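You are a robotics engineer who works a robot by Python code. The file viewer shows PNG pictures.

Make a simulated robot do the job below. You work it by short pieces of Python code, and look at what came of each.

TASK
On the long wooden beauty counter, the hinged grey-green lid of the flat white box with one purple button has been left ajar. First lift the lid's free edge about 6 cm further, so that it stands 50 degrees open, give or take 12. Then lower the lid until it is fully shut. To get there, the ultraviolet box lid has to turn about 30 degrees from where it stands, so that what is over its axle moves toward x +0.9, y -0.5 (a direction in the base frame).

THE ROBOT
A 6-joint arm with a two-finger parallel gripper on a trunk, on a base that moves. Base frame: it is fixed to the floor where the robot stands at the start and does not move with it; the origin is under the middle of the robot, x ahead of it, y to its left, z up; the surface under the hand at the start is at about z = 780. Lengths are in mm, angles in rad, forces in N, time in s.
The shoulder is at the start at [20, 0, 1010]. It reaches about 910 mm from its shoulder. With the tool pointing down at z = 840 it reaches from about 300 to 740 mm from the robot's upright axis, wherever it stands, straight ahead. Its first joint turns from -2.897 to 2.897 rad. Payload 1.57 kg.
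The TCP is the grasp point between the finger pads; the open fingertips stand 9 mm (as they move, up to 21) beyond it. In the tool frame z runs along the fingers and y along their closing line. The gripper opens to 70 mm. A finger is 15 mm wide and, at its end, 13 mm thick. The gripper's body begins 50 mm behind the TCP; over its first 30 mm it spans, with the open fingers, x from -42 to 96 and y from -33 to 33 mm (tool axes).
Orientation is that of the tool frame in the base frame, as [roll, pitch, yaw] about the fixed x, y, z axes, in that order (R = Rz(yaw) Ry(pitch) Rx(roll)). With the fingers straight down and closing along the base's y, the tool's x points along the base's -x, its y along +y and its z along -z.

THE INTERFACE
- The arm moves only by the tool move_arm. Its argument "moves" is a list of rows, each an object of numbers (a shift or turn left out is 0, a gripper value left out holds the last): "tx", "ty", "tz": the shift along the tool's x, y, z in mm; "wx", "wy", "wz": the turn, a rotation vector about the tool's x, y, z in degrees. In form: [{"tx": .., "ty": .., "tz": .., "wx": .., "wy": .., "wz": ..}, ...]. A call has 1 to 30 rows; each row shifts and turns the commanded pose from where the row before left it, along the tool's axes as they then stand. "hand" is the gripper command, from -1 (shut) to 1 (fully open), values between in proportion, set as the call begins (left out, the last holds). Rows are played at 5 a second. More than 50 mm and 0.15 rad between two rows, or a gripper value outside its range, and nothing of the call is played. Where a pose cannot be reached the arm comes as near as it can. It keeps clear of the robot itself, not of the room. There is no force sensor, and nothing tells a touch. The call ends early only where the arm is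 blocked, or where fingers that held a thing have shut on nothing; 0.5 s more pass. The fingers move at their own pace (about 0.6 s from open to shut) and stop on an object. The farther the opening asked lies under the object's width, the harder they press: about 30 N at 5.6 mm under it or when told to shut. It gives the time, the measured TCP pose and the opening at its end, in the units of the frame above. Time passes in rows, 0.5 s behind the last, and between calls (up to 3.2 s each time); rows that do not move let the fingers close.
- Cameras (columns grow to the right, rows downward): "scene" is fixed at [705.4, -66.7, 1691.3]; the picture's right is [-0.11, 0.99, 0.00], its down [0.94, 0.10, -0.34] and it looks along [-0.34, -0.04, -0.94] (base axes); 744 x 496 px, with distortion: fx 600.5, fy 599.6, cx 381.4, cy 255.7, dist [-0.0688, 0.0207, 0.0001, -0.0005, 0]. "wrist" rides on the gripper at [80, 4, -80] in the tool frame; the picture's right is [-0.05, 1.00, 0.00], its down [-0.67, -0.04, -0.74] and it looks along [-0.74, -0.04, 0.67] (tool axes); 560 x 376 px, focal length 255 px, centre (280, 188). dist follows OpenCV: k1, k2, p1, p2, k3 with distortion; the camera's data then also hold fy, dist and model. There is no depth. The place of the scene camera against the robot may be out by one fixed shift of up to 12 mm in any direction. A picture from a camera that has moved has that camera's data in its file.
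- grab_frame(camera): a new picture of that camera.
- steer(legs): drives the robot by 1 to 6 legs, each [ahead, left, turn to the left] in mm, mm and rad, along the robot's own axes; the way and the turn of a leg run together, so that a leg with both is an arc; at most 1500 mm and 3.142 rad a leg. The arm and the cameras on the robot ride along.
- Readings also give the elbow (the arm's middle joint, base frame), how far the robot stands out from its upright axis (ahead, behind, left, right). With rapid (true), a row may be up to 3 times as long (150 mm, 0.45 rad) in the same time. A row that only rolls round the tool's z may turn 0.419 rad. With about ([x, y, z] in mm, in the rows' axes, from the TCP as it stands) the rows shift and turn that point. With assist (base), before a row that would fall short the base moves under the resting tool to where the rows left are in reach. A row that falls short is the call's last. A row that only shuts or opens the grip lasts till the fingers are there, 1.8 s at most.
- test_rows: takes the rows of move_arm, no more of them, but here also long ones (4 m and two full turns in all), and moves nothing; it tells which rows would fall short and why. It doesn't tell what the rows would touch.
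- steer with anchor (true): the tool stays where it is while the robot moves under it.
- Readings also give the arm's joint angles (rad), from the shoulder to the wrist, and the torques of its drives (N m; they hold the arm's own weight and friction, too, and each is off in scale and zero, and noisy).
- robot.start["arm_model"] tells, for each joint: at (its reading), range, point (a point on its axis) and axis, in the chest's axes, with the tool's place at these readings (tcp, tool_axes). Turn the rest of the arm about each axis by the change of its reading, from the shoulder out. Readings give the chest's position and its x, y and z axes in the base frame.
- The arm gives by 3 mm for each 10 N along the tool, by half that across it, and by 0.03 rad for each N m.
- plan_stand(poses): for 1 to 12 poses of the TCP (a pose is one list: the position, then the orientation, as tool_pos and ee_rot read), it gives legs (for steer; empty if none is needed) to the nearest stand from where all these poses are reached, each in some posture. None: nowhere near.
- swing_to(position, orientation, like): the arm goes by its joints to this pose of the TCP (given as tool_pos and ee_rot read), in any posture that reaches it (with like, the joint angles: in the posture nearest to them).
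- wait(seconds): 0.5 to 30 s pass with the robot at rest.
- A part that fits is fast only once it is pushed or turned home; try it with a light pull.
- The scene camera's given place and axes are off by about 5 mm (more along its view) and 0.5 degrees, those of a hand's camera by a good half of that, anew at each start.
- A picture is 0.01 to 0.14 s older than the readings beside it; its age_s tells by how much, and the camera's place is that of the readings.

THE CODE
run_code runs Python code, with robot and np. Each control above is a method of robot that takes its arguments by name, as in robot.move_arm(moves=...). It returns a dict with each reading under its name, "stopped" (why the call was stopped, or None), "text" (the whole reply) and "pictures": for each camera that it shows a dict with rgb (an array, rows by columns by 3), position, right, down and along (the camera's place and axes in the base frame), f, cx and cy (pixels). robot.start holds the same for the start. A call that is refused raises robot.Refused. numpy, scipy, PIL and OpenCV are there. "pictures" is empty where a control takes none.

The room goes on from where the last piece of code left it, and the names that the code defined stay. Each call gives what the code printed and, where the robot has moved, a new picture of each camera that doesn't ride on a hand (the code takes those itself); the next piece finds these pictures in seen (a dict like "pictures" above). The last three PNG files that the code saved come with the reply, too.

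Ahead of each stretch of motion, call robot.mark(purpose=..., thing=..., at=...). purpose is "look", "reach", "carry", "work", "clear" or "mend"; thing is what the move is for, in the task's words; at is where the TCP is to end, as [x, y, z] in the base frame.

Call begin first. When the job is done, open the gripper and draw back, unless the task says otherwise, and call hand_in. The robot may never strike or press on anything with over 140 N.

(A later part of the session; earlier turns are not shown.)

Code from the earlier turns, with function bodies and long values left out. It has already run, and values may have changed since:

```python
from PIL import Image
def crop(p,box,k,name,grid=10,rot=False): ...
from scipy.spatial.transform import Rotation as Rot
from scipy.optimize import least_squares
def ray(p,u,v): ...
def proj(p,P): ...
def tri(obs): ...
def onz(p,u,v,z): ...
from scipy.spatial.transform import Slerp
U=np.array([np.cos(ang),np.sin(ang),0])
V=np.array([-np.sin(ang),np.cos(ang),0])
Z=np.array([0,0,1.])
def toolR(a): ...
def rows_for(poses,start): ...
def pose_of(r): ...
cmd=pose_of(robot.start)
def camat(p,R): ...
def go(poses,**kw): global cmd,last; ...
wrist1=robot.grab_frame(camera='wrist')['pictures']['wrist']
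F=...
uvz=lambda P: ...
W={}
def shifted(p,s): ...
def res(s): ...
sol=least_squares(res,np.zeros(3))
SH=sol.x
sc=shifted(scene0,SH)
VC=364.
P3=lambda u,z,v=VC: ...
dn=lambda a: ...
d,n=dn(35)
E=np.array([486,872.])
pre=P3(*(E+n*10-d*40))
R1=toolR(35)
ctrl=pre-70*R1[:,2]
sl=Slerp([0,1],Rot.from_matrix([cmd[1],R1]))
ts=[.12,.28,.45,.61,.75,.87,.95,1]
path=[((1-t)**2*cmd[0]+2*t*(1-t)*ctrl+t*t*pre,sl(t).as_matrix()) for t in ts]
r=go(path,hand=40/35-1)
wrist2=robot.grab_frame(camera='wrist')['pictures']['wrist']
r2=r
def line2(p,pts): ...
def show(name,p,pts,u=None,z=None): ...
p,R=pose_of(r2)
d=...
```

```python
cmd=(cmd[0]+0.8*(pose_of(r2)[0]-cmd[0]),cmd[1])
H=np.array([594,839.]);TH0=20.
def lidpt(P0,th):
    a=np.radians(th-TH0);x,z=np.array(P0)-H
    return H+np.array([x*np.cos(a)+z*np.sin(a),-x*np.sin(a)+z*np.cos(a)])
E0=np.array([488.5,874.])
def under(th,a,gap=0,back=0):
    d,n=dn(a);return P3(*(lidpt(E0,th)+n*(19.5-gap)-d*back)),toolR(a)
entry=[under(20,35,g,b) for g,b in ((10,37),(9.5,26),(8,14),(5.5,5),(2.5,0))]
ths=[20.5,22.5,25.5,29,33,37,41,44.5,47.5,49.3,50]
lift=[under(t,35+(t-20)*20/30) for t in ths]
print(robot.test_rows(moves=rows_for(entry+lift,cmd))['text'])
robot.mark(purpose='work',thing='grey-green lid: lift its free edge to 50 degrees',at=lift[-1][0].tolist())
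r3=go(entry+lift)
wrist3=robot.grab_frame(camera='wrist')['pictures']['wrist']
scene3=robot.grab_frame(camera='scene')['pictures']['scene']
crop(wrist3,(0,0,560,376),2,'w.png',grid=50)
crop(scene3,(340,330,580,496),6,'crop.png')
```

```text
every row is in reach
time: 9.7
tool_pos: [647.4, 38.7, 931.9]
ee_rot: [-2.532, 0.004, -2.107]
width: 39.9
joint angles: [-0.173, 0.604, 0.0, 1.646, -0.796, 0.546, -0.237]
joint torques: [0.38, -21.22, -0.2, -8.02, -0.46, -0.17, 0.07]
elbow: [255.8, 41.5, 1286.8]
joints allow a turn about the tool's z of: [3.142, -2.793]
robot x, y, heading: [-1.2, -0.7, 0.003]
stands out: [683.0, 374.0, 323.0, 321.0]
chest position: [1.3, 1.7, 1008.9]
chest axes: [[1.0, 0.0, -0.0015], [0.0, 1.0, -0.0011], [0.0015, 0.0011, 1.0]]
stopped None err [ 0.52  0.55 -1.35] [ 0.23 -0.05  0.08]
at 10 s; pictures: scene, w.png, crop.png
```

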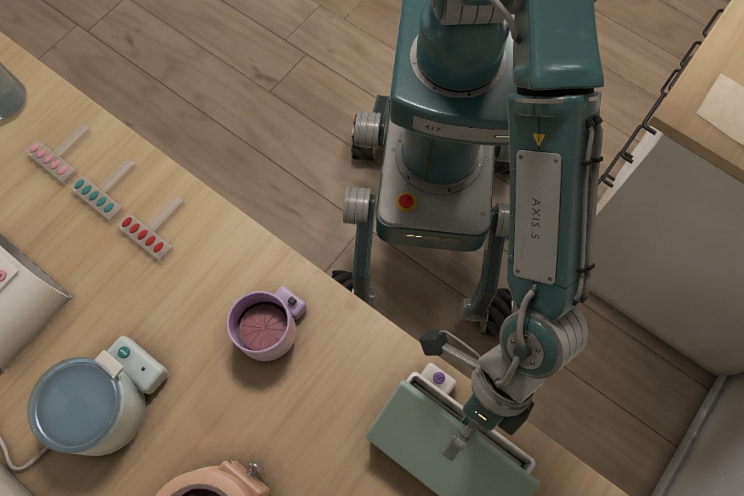

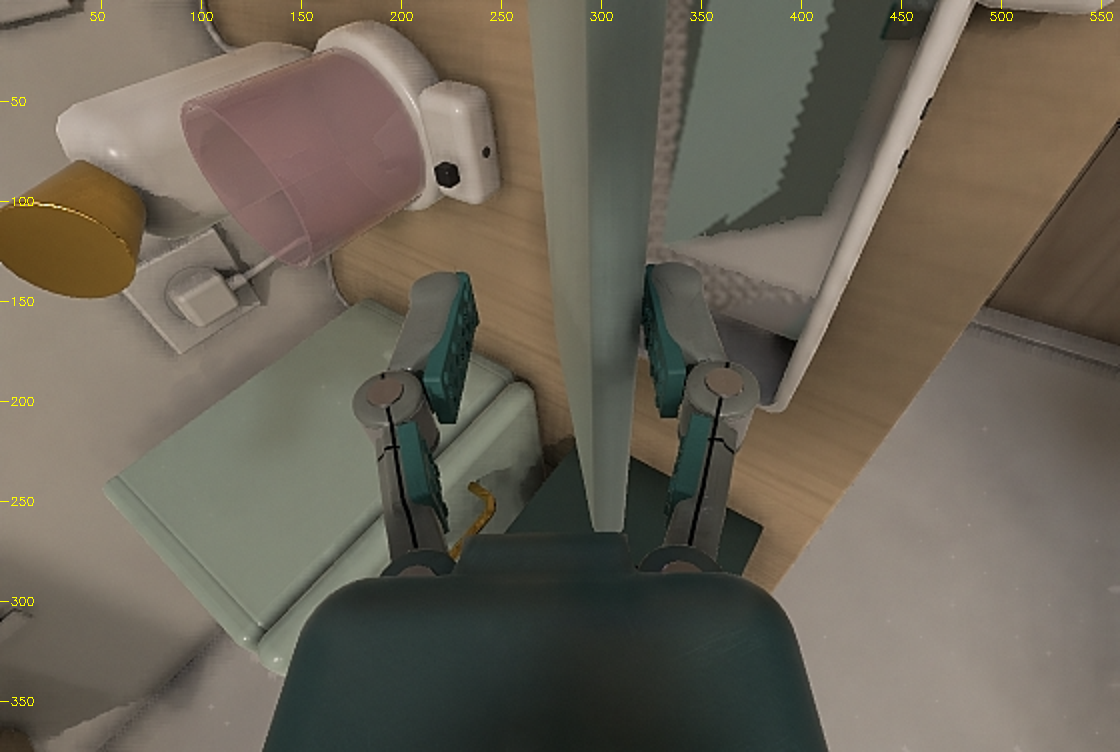

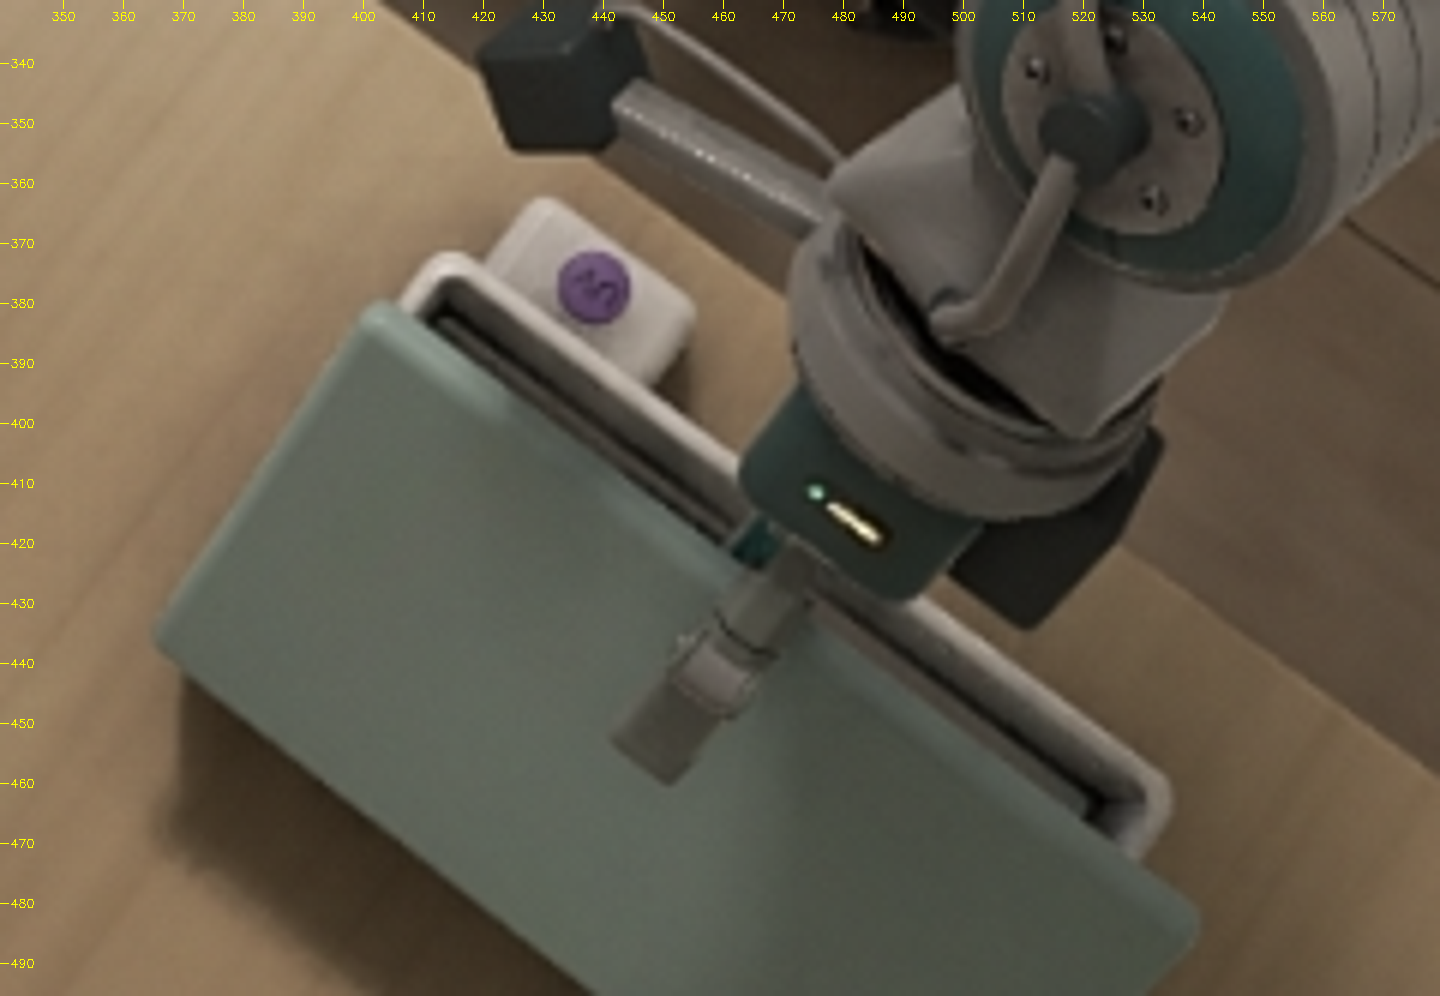

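```python
def inter(l1,l2):
    (o1,a1,_),(o2,a2,_)=l1,l2
    d1=np.array([np.cos(a1),np.sin(a1)]);d2=np.array([np.cos(a2),np.sin(a2)])
    t=np.linalg.solve(np.stack([d1,-d2],1),o2-o1);return o1+t[0]*d1
top=inter(line2(sc,[(402.5,383.2),(538.7,485.3)]),line2(wrist3,[(293,20),(296,200)]))
back=inter(line2(sc,[(365.8,437),(438.5,495)]),line2(wrist3,[(264.5,5),(277,170)]))
low=inter(line2(sc,[(405,379.5),(538,481)]),line2(wrist3,[(332,5),(313,250)]))
print(top,back,low,'angle',np.degrees(np.arctan2(top[1]-back[1],back[0]-top[0])),np.linalg.norm(top-back))
print('pred',lidpt((491,882),50),lidpt((593,846.5),50),lidpt(E0,50))
print('leds pred',proj(wrist3,[W['l1'],W['l2'],W['rimB']]))
print('btn',uvz(onz(sc,439.3,375.7,816)),uvz(onz(sc,438.5,377.3,816)))
print('rim',uvz(onz(sc,413.7,372.5,834)),uvz(onz(sc,534.2,462,834)))
show('rim outer sc',sc,[(420,374),(531,457)],z=832)
print('rim inner',inter(line2(sc,[(417,377),(529,461)]),line2(wrist3,[(466,5),(398,170)])))
print('rim outer',inter(line2(sc,[(420,374),(531,457)]),line2(wrist3,[(474,5),(402,170)])))
crop(wrist3,(360,0,560,220),6,'crop.png')
a=np.hstack([scene0['rgb'][350:410,405:470],scene3['rgb'][350:410,405:470]])
Image.fromarray(a).resize((1300,600),Image.BICUBIC).save('cmp.png')
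```

```text
[525.77 937.3 ] [600.42 854.98] [520.17 928.53] angle 47.80022230504383 111.1267097178739
pred [526.3  927.74] [596.88 846.  ] [520.13 922.06]
leds pred [[482.16  50.69]
 [467.89  77.46]
 [401.03 208.75]]
btn [470.54 295.11 816.  ] [473.05 295.51 816.  ]
rim [491.29 264.56 834.  ] [491.5  462.14 834.  ]
rim outer sc [ 619.13 1664.44] [-98.99 -98.93] u at z=832: 487.9
rim inner [498.06 860.61]
rim outer [494.8  875.78]
at 10 s; pictures: crop.png, cmp.png
```

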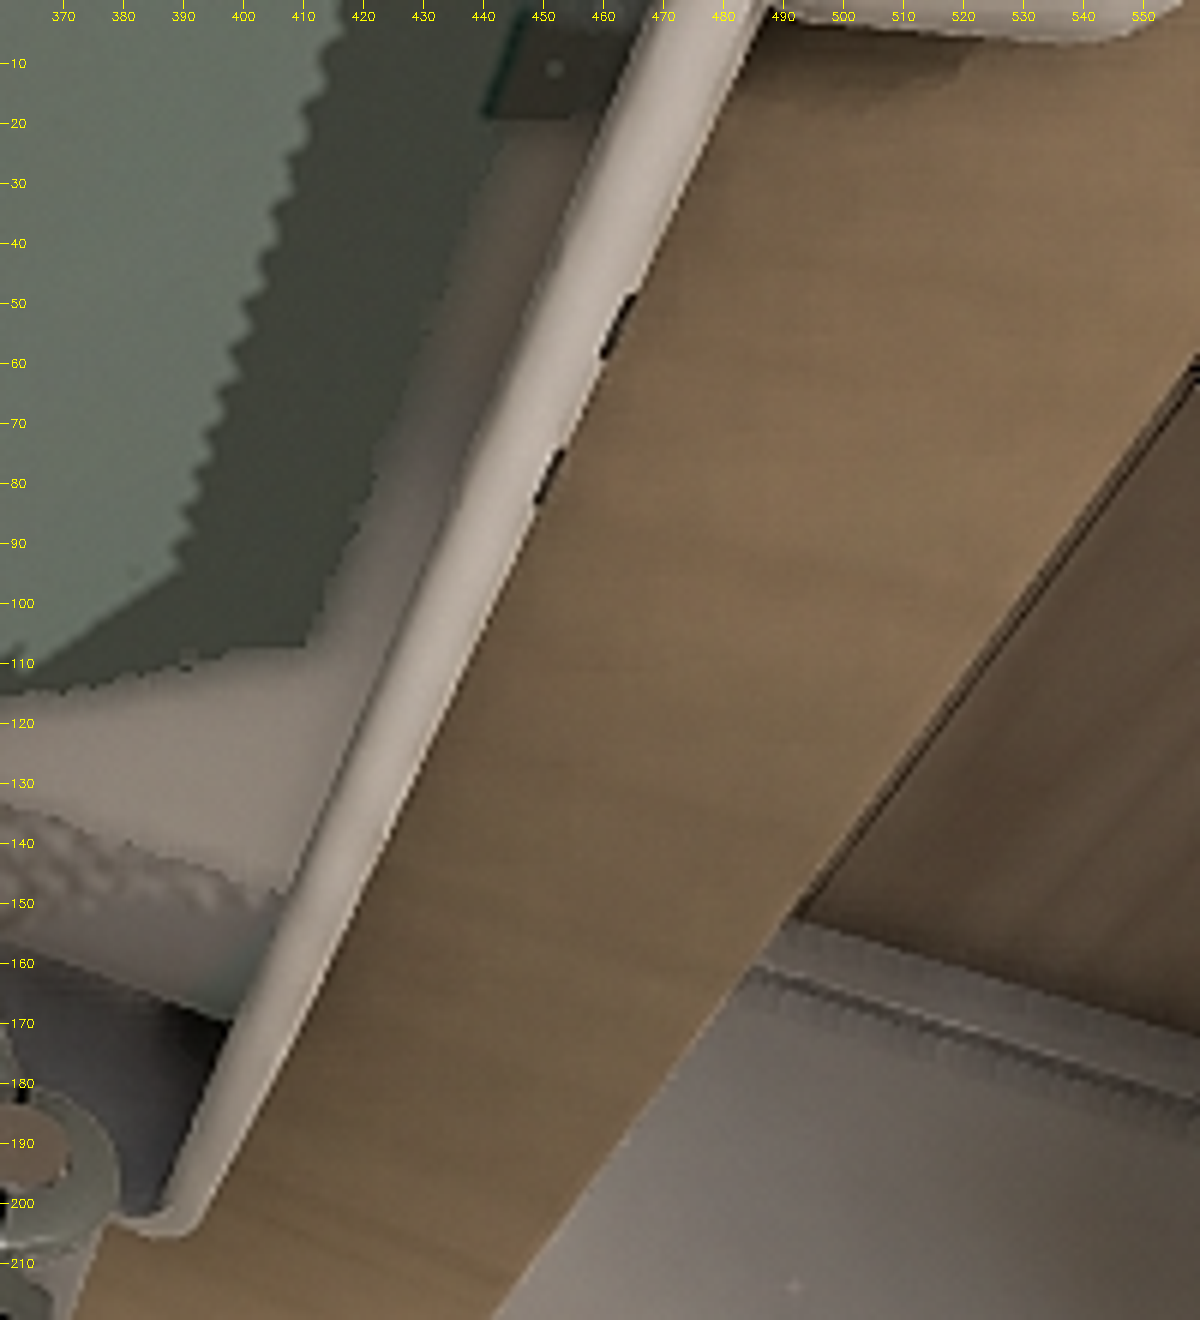

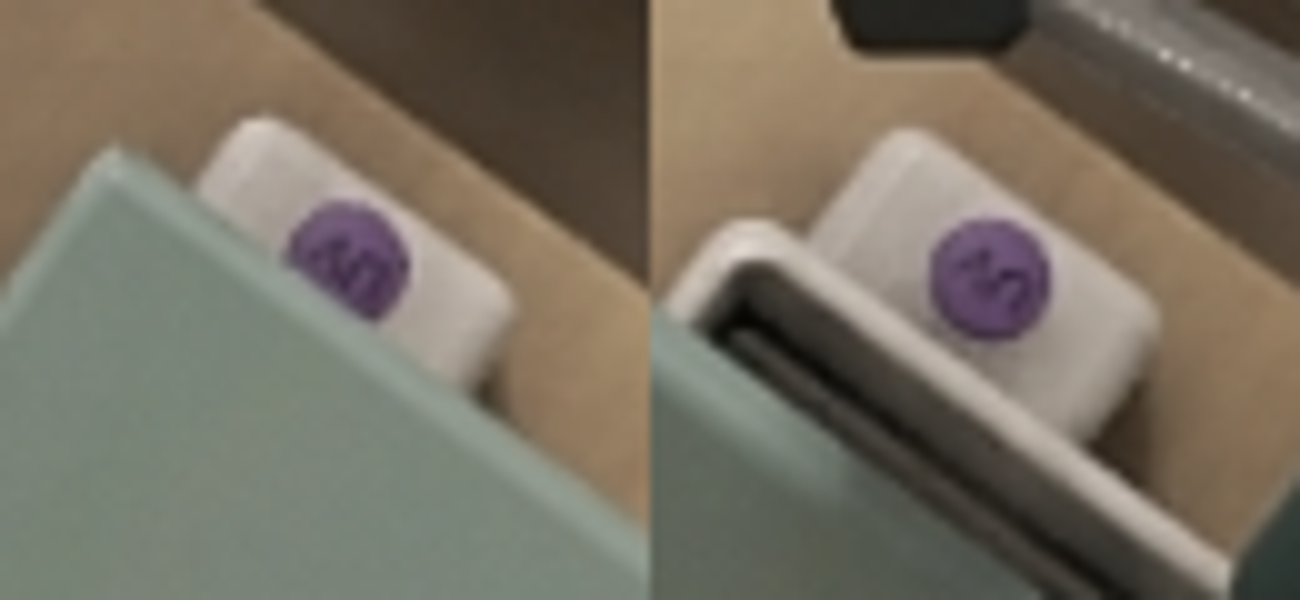

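```python
show('front face',wrist3,[(486,5),(462.5,54),(451,79),(394,201)],z=820)
show('counter edge',wrist3,[(558,60),(491,152),(442,219)],z=785)
show('counter edge w2',wrist2,[(515,5),(400,190)],z=785)
crop(wrist3,(80,0,280,190),6,'a.png')
crop(wrist2,(100,0,300,190),6,'b.png')
crop(wrist1,(70,60,270,250),6,'c.png')
```

```text
front face [487.78 995.3 ] [-88.43 -88.25 -88.22 -87.72] u at z=820: 493.4
counter edge [487.78 995.3 ] [-100.73 -100.72 -100.67] u at z=785: 448.0
counter edge w2 [389.77 948.6 ] [-72.21 -68.2 ] u at z=785: 448.6
at 10 s; pictures: a.png, b.png, c.png
```

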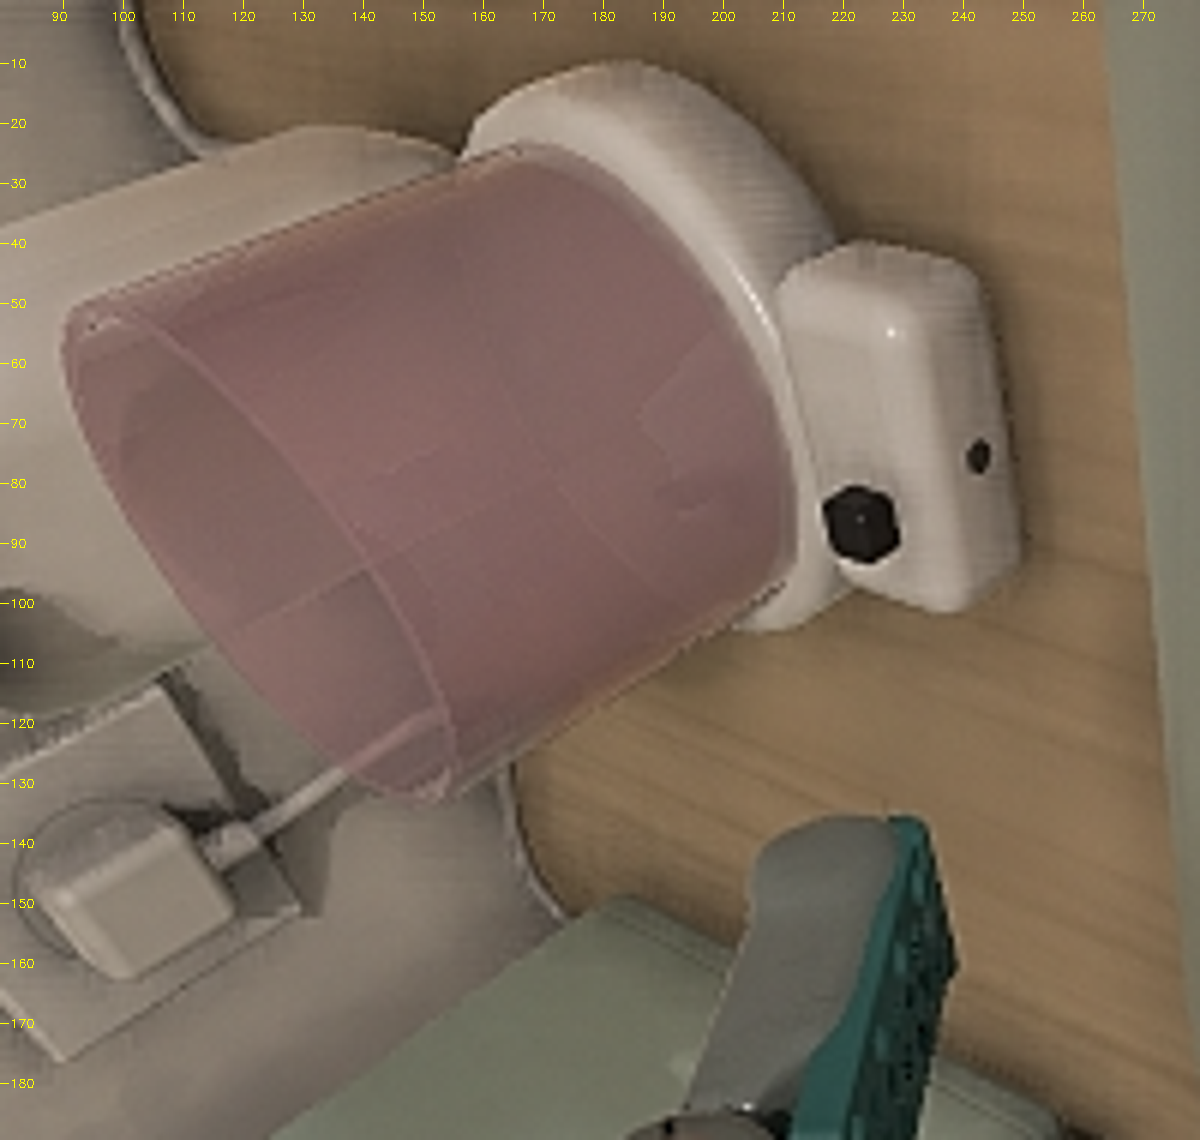

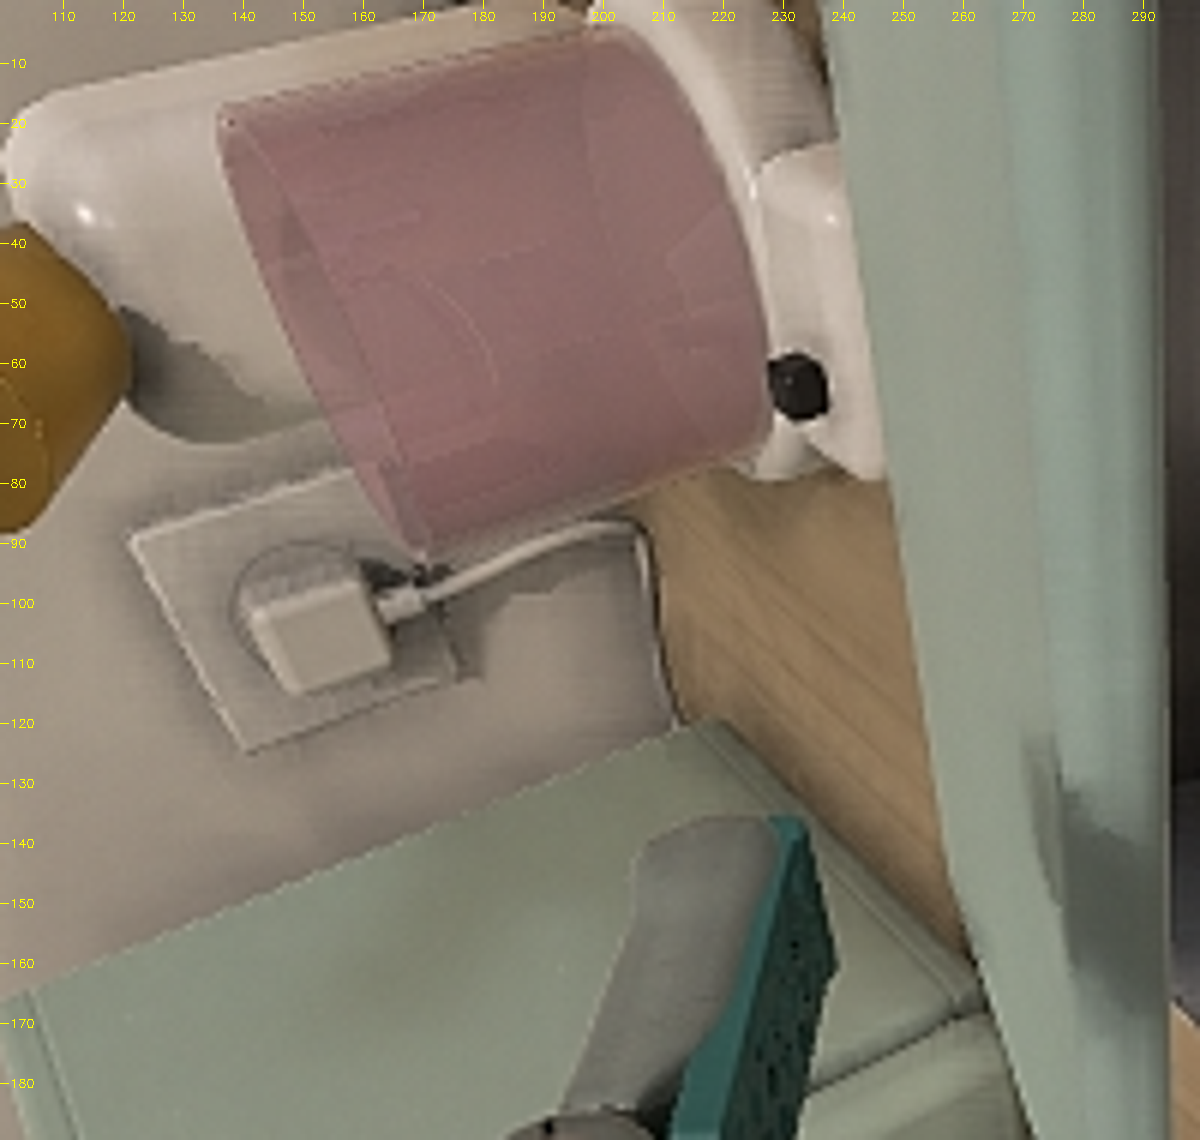

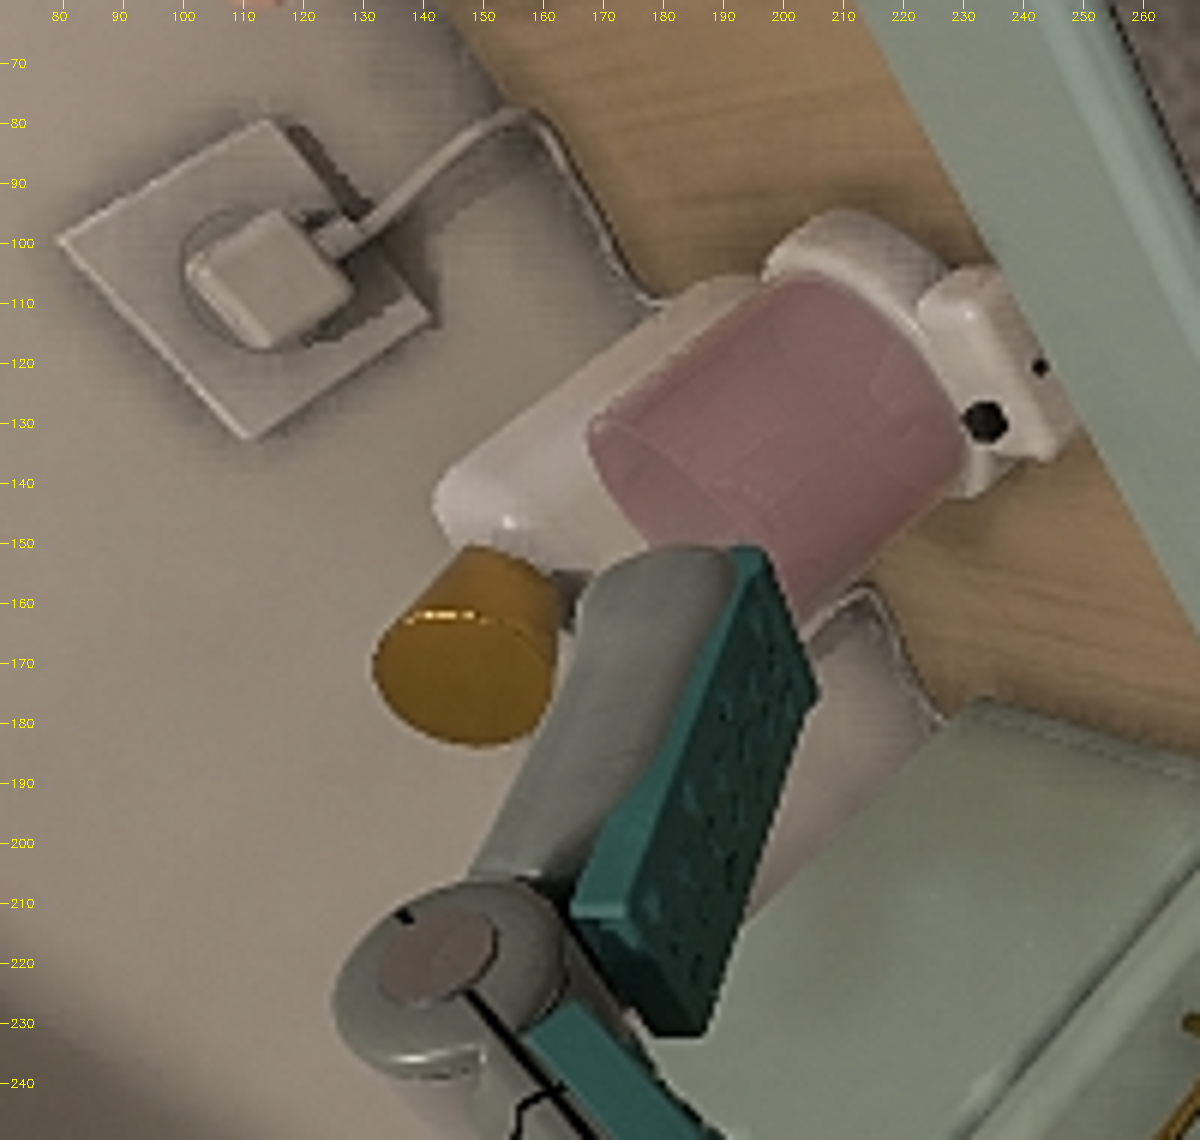

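```python
crop(wrist2,(340,0,560,300),4,'a.png')
cams=[wrist0,wrist1,wrist2,wrist3,scene0]
OB={'A':{0:(417.1,141),1:(237.8,45.8),4:(415.8,366.5)},'B':{0:(484.9,176.7),1:(308.2,197.8),2:(286,223),4:(544.2,462)},'C':{1:(206.5,46.2),4:(368.7,431.5)},'D':{0:(436,192.6),1:(271.5,169.2),2:(258,147)},
'btn':{0:(424.5,118.6),1:(306.5,43.8),4:(439.3,375.7)},'l1':{0:(433.9,131.8),1:(313.8,86.8),2:(382.7,53.8)},'l2':{0:(438.5,134.6),1:(317.5,98.5),2:(376.9,78.2)},
'rimB':{0:(474.1,159.9),1:(328.7,174.2)},'rimA':{0:(408.9,124.3),1:(273.2,20.3)},
'knob':{1:(233.6,129.7),2:(232.5,63.8),3:(223,86.7)},'led':{1:(242.7,120.5),3:(242.7,75.5)},
's1':{1:(110.7,133),2:(140.7,124.8),3:(89.8,176.5)},'s2':{1:(141,112),2:(175.8,112),3:(129.5,151)},'s3':{1:(79.5,99.5),2:(121.3,89.7)},
'nail':{0:(153,36),4:(143,235)},'psw':{0:(311,82),4:(292.5,300.5)},'dark':{0:(457.5,202),1:(308.3,206.3)},'dark2':{1:(276,249.5),2:(226.5,236)},
'A3':{4:(402.5,383.2)},}
del OB['A3']
# lines along the hinge: each is a point in (u,z)
LN={'edge':{0:[(412,86),(509,148)],1:[(344.5,5),(370,135)],3:[(558,60),(491,152),(442,219)],4:[(403,330),(580,459)]},
'low':{0:[(419.5,138),(484,173.5)],1:[(245,43),(311.5,191)],2:[(293.5,70),(295,200)]},
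'rim':{0:[(412,127),(471,159.5)],1:[(274.5,32),(325,168)],2:[(346.5,60),(338,128)]},
'top3':{4:[(402.5,383.2),(538.7,485.3)],3:[(293,20),(296,200)]},'back3':{4:[(365.8,437),(438.5,495)],3:[(264.5,5),(277,170)]},'low3':{4:[(405,379.5),(538,481)],3:[(332,5),(313,250)]}}
def adj(p,t,w,t2=np.zeros(3),w2=np.zeros(3)):
    R=np.stack([p['right'],p['down'],p['along']],1);q=dict(p)
    q['position']=np.array(p['position'])+R@t+t2
    R=Rot.from_rotvec(w2,degrees=True).as_matrix()@R@Rot.from_rotvec(w,degrees=True).as_matrix()
    q['right'],q['down'],q['along']=R.T;return q
def unpack(x):
    cs=[adj(cams[i],x[0:3],x[3:6],x[12+6*i:15+6*i],x[15+6*i:18+6*i]) for i in range(4)]+[adj(cams[4],x[6:9],x[9:12])]
    P=x[37:37+3*len(OB)].reshape(-1,3);L=x[37+3*len(OB):].reshape(-1,2);return cs,P,L,x[36]
def res(x):
    cs,P,L,yaw=unpack(x);o=[x[0:3]/[3,3,4.5],x[3:6]/.3,x[6:9]/[8,8,11],x[9:12]/.5]
    for i in range(4):o+=[x[12+6*i:15+6*i]/1.2,x[15+6*i:18+6*i]/.25]
    for Pk,ob in zip(P,OB.values()):
        for c,q in ob.items():o.append((proj(cs[c],Pk)[0]-q)/.7)
    Uy=U+V*np.radians(yaw);Vy=V-U*np.radians(yaw)
    for l,ob in zip(L,LN.values()):
        for c,qs in ob.items():
            for q in qs:
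                oo,d=ray(cs[c],*q);nn=np.cross(P3(*l)-oo,Vy);o.append([nn@d/np.linalg.norm(nn)*cs[c]['f']/.9])
    return np.concatenate(o)
x0=np.concatenate([np.zeros(37)]+[tri([(cams[c],*q) for c,q in ob.items()])[0] for ob in OB.values()]+[[440,785,488,874,490,834,526,930,598,848,520,922]])
sol=least_squares(res,x0,loss='soft_l1');x=sol.x;cs,P,L,yaw=unpack(x)
print(sol.cost,np.abs(sol.fun).max(),x[:12],x[12:36].reshape(4,6),yaw)
for k,p in zip(OB,P):print(k,uvz(p))
for k,l in zip(LN,L):print(k,l)
print('angle',np.degrees(np.arctan2(L[3][1]-L[4][1],L[4][0]-L[3][0])))
show('front face',cs[3],[(486,5),(462.5,54),(451,79),(394,201)],z=815)
HE=x[:6].copy();SC=cs[4]
```

```text
485.51617796473795 68.25919720206646 [ 0.7  -4.34  7.83 -0.29 -0.15  0.28  4.32  2.47 10.03  0.01  0.38 -0.13] [[ -0.    -0.22   0.34  -0.01  -0.06  -0.22]
 [ -0.09   0.15  -1.14  -0.04  -0.31   0.05]
 [ 12.7  -43.76  62.25   9.86  13.92   2.92]
 [ -3.     6.43  -0.69  -0.98  -0.03  -0.55]] -0.30554112235075603
A [500.3  269.29 872.43]
B [501.65 474.   876.32]
C [604.43 268.86 835.32]
D [602.54 469.12 839.73]
btn [479.97 300.39 807.06]
l1 [492.36 345.63 801.93]
l2 [492.12 363.52 802.79]
rimB [497.85 472.04 824.18]
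rimA [497.74 268.65 822.39]
knob [694.72 413.82 811.67]
led [678.98 405.38 795.98]
s1 [486.43 290.25 987.36]
s2 [ 440.48  261.52 1000.32]
s3 [ 393.12  236.69 1017.24]
nail [ 580.52 -209.29  786.16]
psw [520.69  58.04 803.03]
dark [643.84 656.44 774.63]
dark2 [657.99 673.52 897.48]
edge [449.53 776.59]
low [562.17 813.51]
rim [514.85 809.17]
top3 [534.82 915.23]
back3 [613.44 831.44]
low3 [528.49 903.4 ]
angle 46.82238990442645
front face [486.32 987.38] [-87.87 -87.61 -87.53 -86.64] u at z=815: 494.1
at 10 s; pictures: a.png
```

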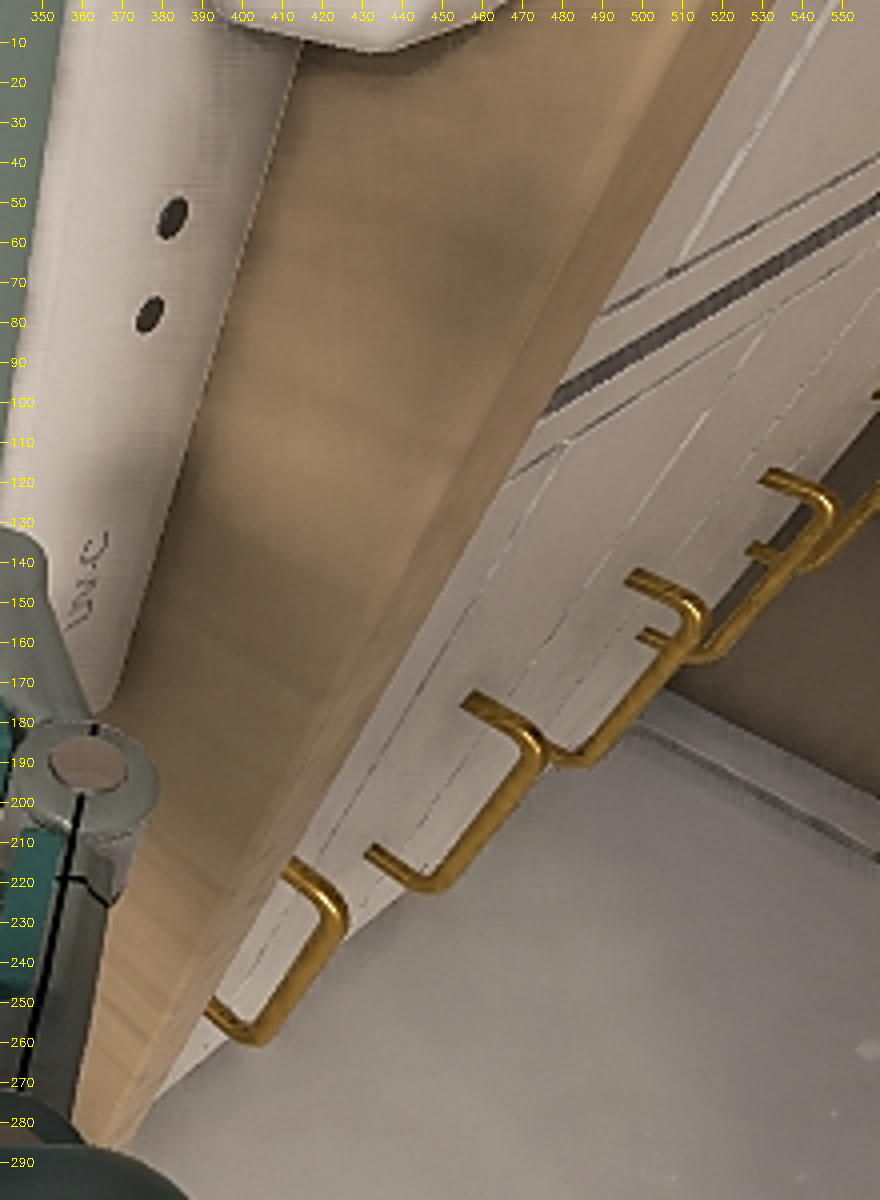

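```python
del OB['s3'];del OB['s1'][1];del OB['s2'][1]
LN['edge'][2]=[(508,5),(449,120),(388,238)]
x0=np.concatenate([np.zeros(37)]+[tri([(cams[c],*q) for c,q in ob.items()])[0] for ob in OB.values()]+[[440,785,488,874,490,834,526,930,598,848,520,922]])
sol=least_squares(res,x0,loss='soft_l1');x=sol.x;cs,P,L,yaw=unpack(x)
print(sol.cost,np.abs(sol.fun).max(),x[:12],x[12:36].reshape(4,6),yaw)
for k,p in zip(OB,P):print(k,uvz(p))
for k,l in zip(LN,L):print(k,l)
print('angle',np.degrees(np.arctan2(L[3][1]-L[4][1],L[4][0]-L[3][0])))
show('front face',cs[3],[(486,5),(462.5,54),(451,79),(394,201)],z=815)
HE=x[:6].copy();SC=cs[4]
p,R=pose_of(r3);w3=adj(wrist3,HE[:3],HE[3:]);print('tcp',uvz(p))
for q,y in (((233,136),-19.85),((239,160),-19.85),((321,132),19.85),((318.7,156),19.85)):
    o,d=ray(w3,*q);o=R.T@(o-p);d=R.T@d
    xx=-7.5 if 150<q[1]<165 else 7.5
    print(q,o+d*(y-o[1])/d[1],o+d*(xx-o[0])/d[0])
print('upper tip in scene pred',proj(SC,[p+R@[7.5,-33,17.5],p+R@[-7.5,-33,17.5]]),'seen',(441.5,452.5),(451,460))
p,R=pose_of(r2);print(proj(SC,[p+R@[7.5,-33,17.5],p+R@[-7.5,-33,17.5]]))
```

```text
6.83418338507738 1.151215220858736 [-0.65  0.84  0.37 -0.11 -0.1   0.1   8.23 -2.04  4.96  0.06  0.1  -0.22] [[ 0.13 -0.16 -0.02 -0.04 -0.02 -0.14]
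 [-0.13  0.14  0.26  0.05 -0.11  0.04]
 [ 0.15  0.14 -0.09 -0.02  0.06  0.06]
 [-0.07 -0.25 -0.11 -0.04  0.05 -0.05]] -0.14724391150837987
A [497.33 267.38 878.21]
B [497.35 472.45 879.25]
C [601.71 266.77 840.85]
D [599.88 469.92 844.53]
btn [476.67 298.53 811.83]
l1 [491.03 348.71 804.75]
l2 [491.58 364.35 804.13]
rimB [494.23 471.93 828.59]
rimA [494.39 266.49 827.74]
knob [706.57 418.9  809.65]
led [690.85 410.34 791.41]
s1 [979.24 599.34 937.53]
s2 [975.46 597.03 855.5 ]
nail [ 579.35 -212.44  792.88]
psw [518.49  55.49 808.84]
dark [638.81 654.55 779.27]
dark2 [639.37 654.54 908.15]
edge [447.17 779.04]
low [493.64 871.57]
rim [496.01 830.28]
top3 [532.61 928.44]
back3 [610.58 843.21]
low3 [526.5  917.64]
angle 47.5494700652844
front face [488.19 995.9 ] [-88.43 -88.23 -88.19 -87.61] u at z=815: 494.1
tcp [536.27 364.74 931.9 ]
(233, 136) [ 18.92 -19.85   3.9 ] [  7.5  -24.03  19.57]
(239, 160) [  5.51 -19.85   4.42] [ -7.5  -23.76  19.17]
(321, 132) [-2.23 19.85 32.8 ] [ 7.5  17.83 19.47]
(318.7, 156) [-20.78  19.85  34.73] [-7.5  17.6  19.62]
upper tip in scene pred [[441.91 454.23]
 [452.15 462.05]] seen (441.5, 452.5) (451, 460)
[[479.36 399.17]
 [489.25 406.48]]
at 10 s; pictures: none, as the robot has not moved
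```

```python
cmd=(cmd[0]+0.6*(pose_of(r3)[0]-cmd[0]),cmd[1])
H=np.array([606.7,835.]);TH0=48.5
d48,n48=dn(TH0)
T0=np.array([532.6,928.4])+d48*14+n48*0.3
def over(th,a,gap=0):
    d,n=dn(a);return P3(*(lidpt(T0,th)+dn(th)[1]*gap-d*17.5-n*19.9)),toolR(a)
print(lidpt(T0,0),uvz(cmd[0]),uvz(over(TH0,55,9)[0]))
tgt=over(TH0,55,9)
seq=[(cmd[0]+(tgt[0]-cmd[0])*t,tgt[1]) for t in (.25,.7,1)]
robot.mark(purpose='work',thing='grey-green lid: let it stand at 50 degrees, upper finger toward its top',at=tgt[0].tolist())
r4=go(seq)
wrist4=robot.grab_frame(camera='wrist')['pictures']['wrist']
scene4=robot.grab_frame(camera='scene')['pictures']['scene']
crop(wrist4,(0,0,560,376),2,'w.png',grid=50)
crop(scene4,(340,330,580,496),6,'crop.png')
```

```text
[501.65 841.69] [536.21 364.44 932.44] [522.5 364.  927. ]
time: 10.6
tool_pos: [634.5, 43.9, 927.1]
ee_rot: [-2.53, 0.004, -2.11]
width: 39.7
joint angles: [-0.188, 0.588, 0.0, 1.695, -0.841, 0.532, -0.173]
joint torques: [-0.29, -21.5, -0.24, -7.88, -0.23, 0.0, 0.03]
elbow: [248.7, 43.7, 1289.8]
joints allow a turn about the tool's z of: [3.142, -2.793]
robot x, y, heading: [-1.2, -0.7, 0.003]
stands out: [671.0, 374.0, 323.0, 321.0]
chest position: [1.3, 1.7, 1008.9]
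chest axes: [[1.0, 0.0, -0.0015], [0.0, 1.0, -0.0011], [0.0015, 0.0011, 1.0]]
stopped None err [-0.69 -1.22  0.1 ] [ 0.18 -0.15 -0.09]
at 11 s; pictures: scene, w.png, crop.png
```

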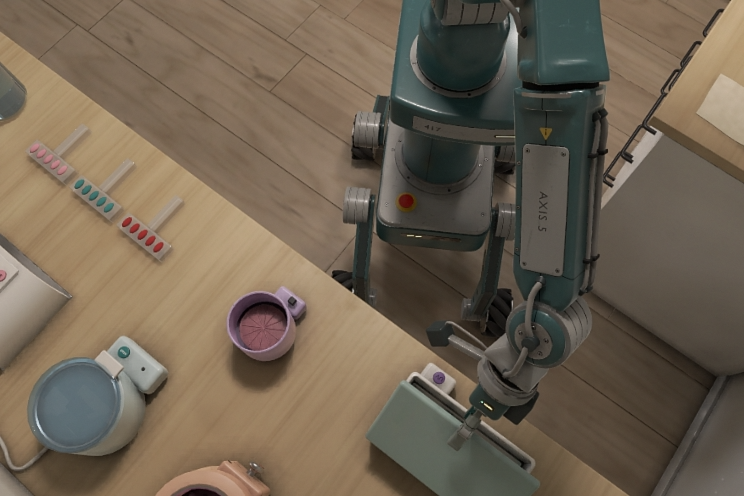

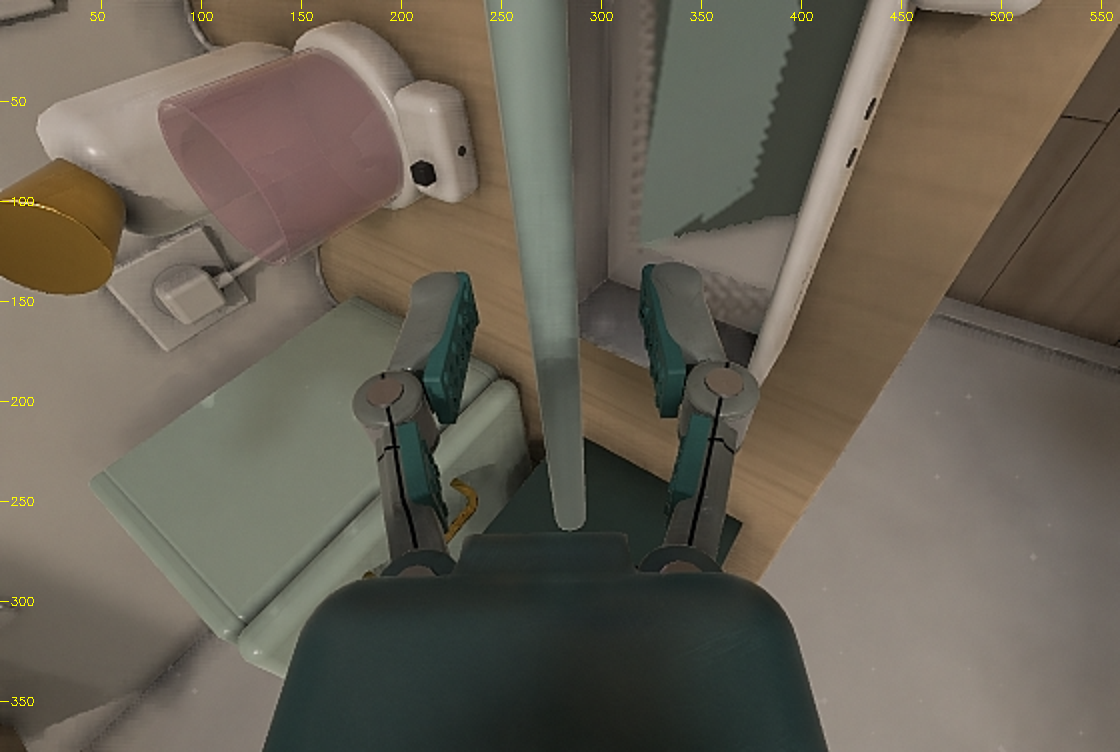

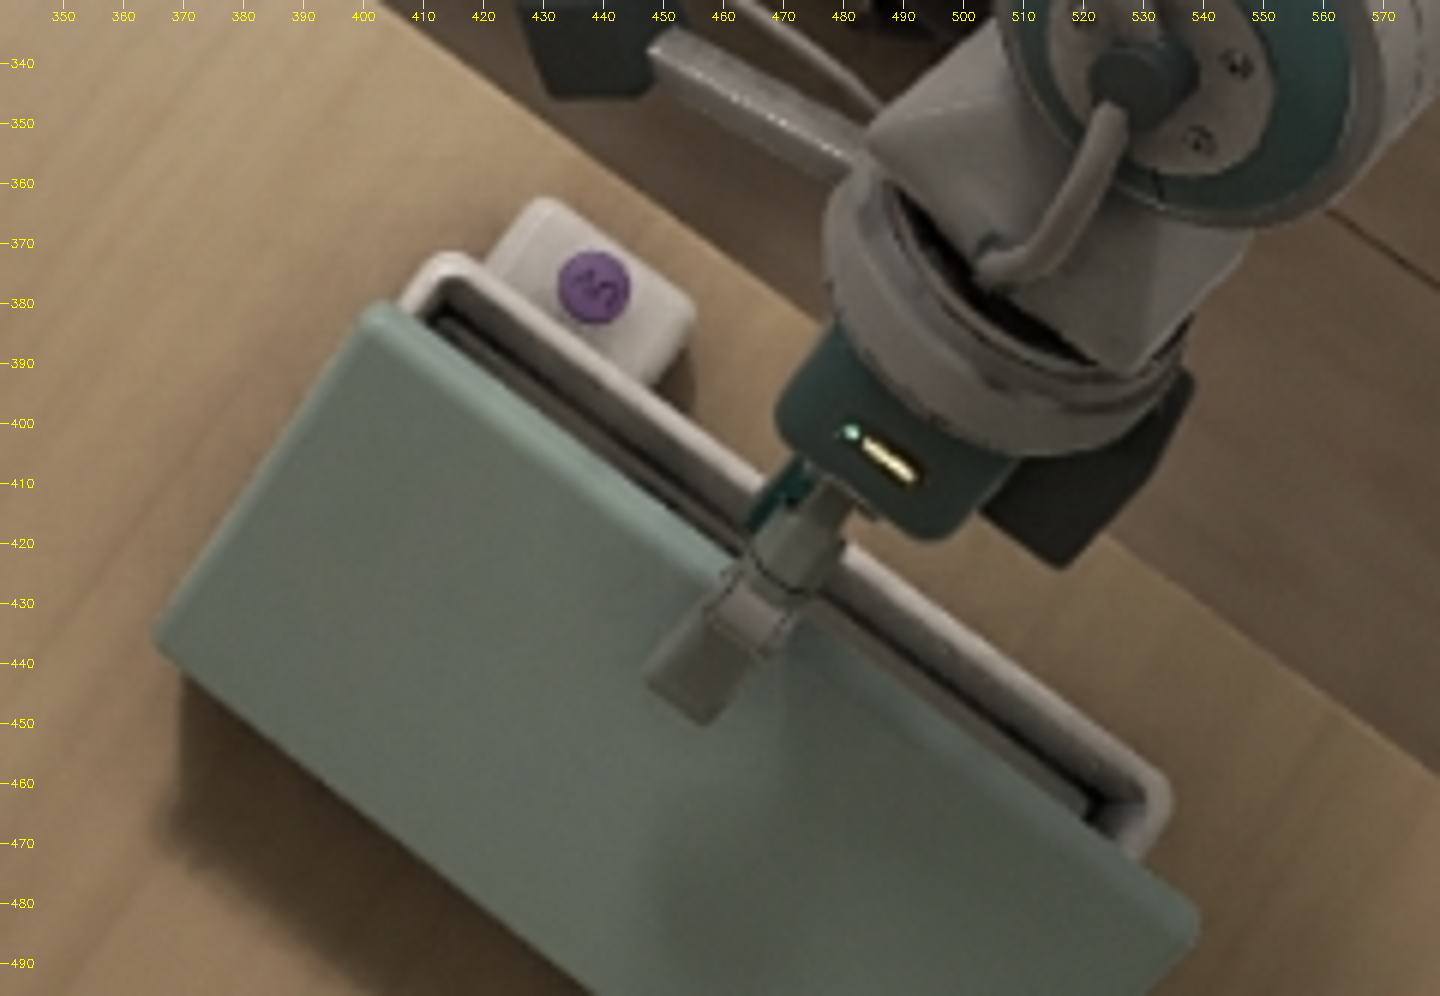

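```python
w4=adj(wrist4,HE[:3],HE[3:])
show('lid top edge-on',w4,[(244,5),(275,240)],u=532)
show('lid low edge-on',w4,[(283,5),(292.5,240)],u=526)
robot.wait(seconds=1.0)
ths=[48.5,45,41,36.5,32,27.5,23,18.5,14.5,11,8,5.5,3.4,1.7,.3,-.8,-1.3]
seq=[over(TH0,55,5.5)]+[over(t,55+(48.5-t)*7/49.8) for t in ths]
print(robot.test_rows(moves=rows_for(seq,cmd))['text'])
robot.mark(purpose='work',thing='grey-green lid: lower it until fully shut',at=seq[-1][0].tolist())
r5=go(seq)
wrist5=robot.grab_frame(camera='wrist')['pictures']['wrist']
scene5=robot.grab_frame(camera='scene')['pictures']['scene']
crop(wrist5,(0,0,560,376),2,'w.png',grid=50)
crop(wrist5,(170,0,390,250),5,'a.png')
crop(scene5,(340,330,580,496),6,'crop.png')
```

```text
lid top edge-on [473.27 990.11] [-47.62 -47.12] z at u=532: 926.3
lid low edge-on [473.27 990.11] [-54.86 -54.76] z at u=526: 915.3
every row is in reach
time: 15.5
tool_pos: [594.7, 67.9, 849.0]
ee_rot: [-2.652, 0.002, -2.108]
width: 40.3
joint angles: [-0.225, 0.663, 0.0, 1.791, -0.831, 0.452, -0.093]
joint torques: [0.52, -17.71, -0.36, -5.16, -0.01, 0.05, 0.02]
elbow: [269.8, 56.8, 1274.6]
joints allow a turn about the tool's z of: [2.967, -2.793]
robot x, y, heading: [-1.2, -0.7, 0.003]
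stands out: [631.0, 374.0, 323.0, 321.0]
chest position: [1.0, 1.8, 1008.9]
chest axes: [[1.0, 0.0, -0.0011], [0.0, 1.0, -0.0011], [0.0011, 0.0011, 1.0]]
stopped None err [-0.32 -1.16  3.58] [ 0.07 -0.1   0.02]
at 15 s; pictures: scene, w.png, a.png, crop.png
```

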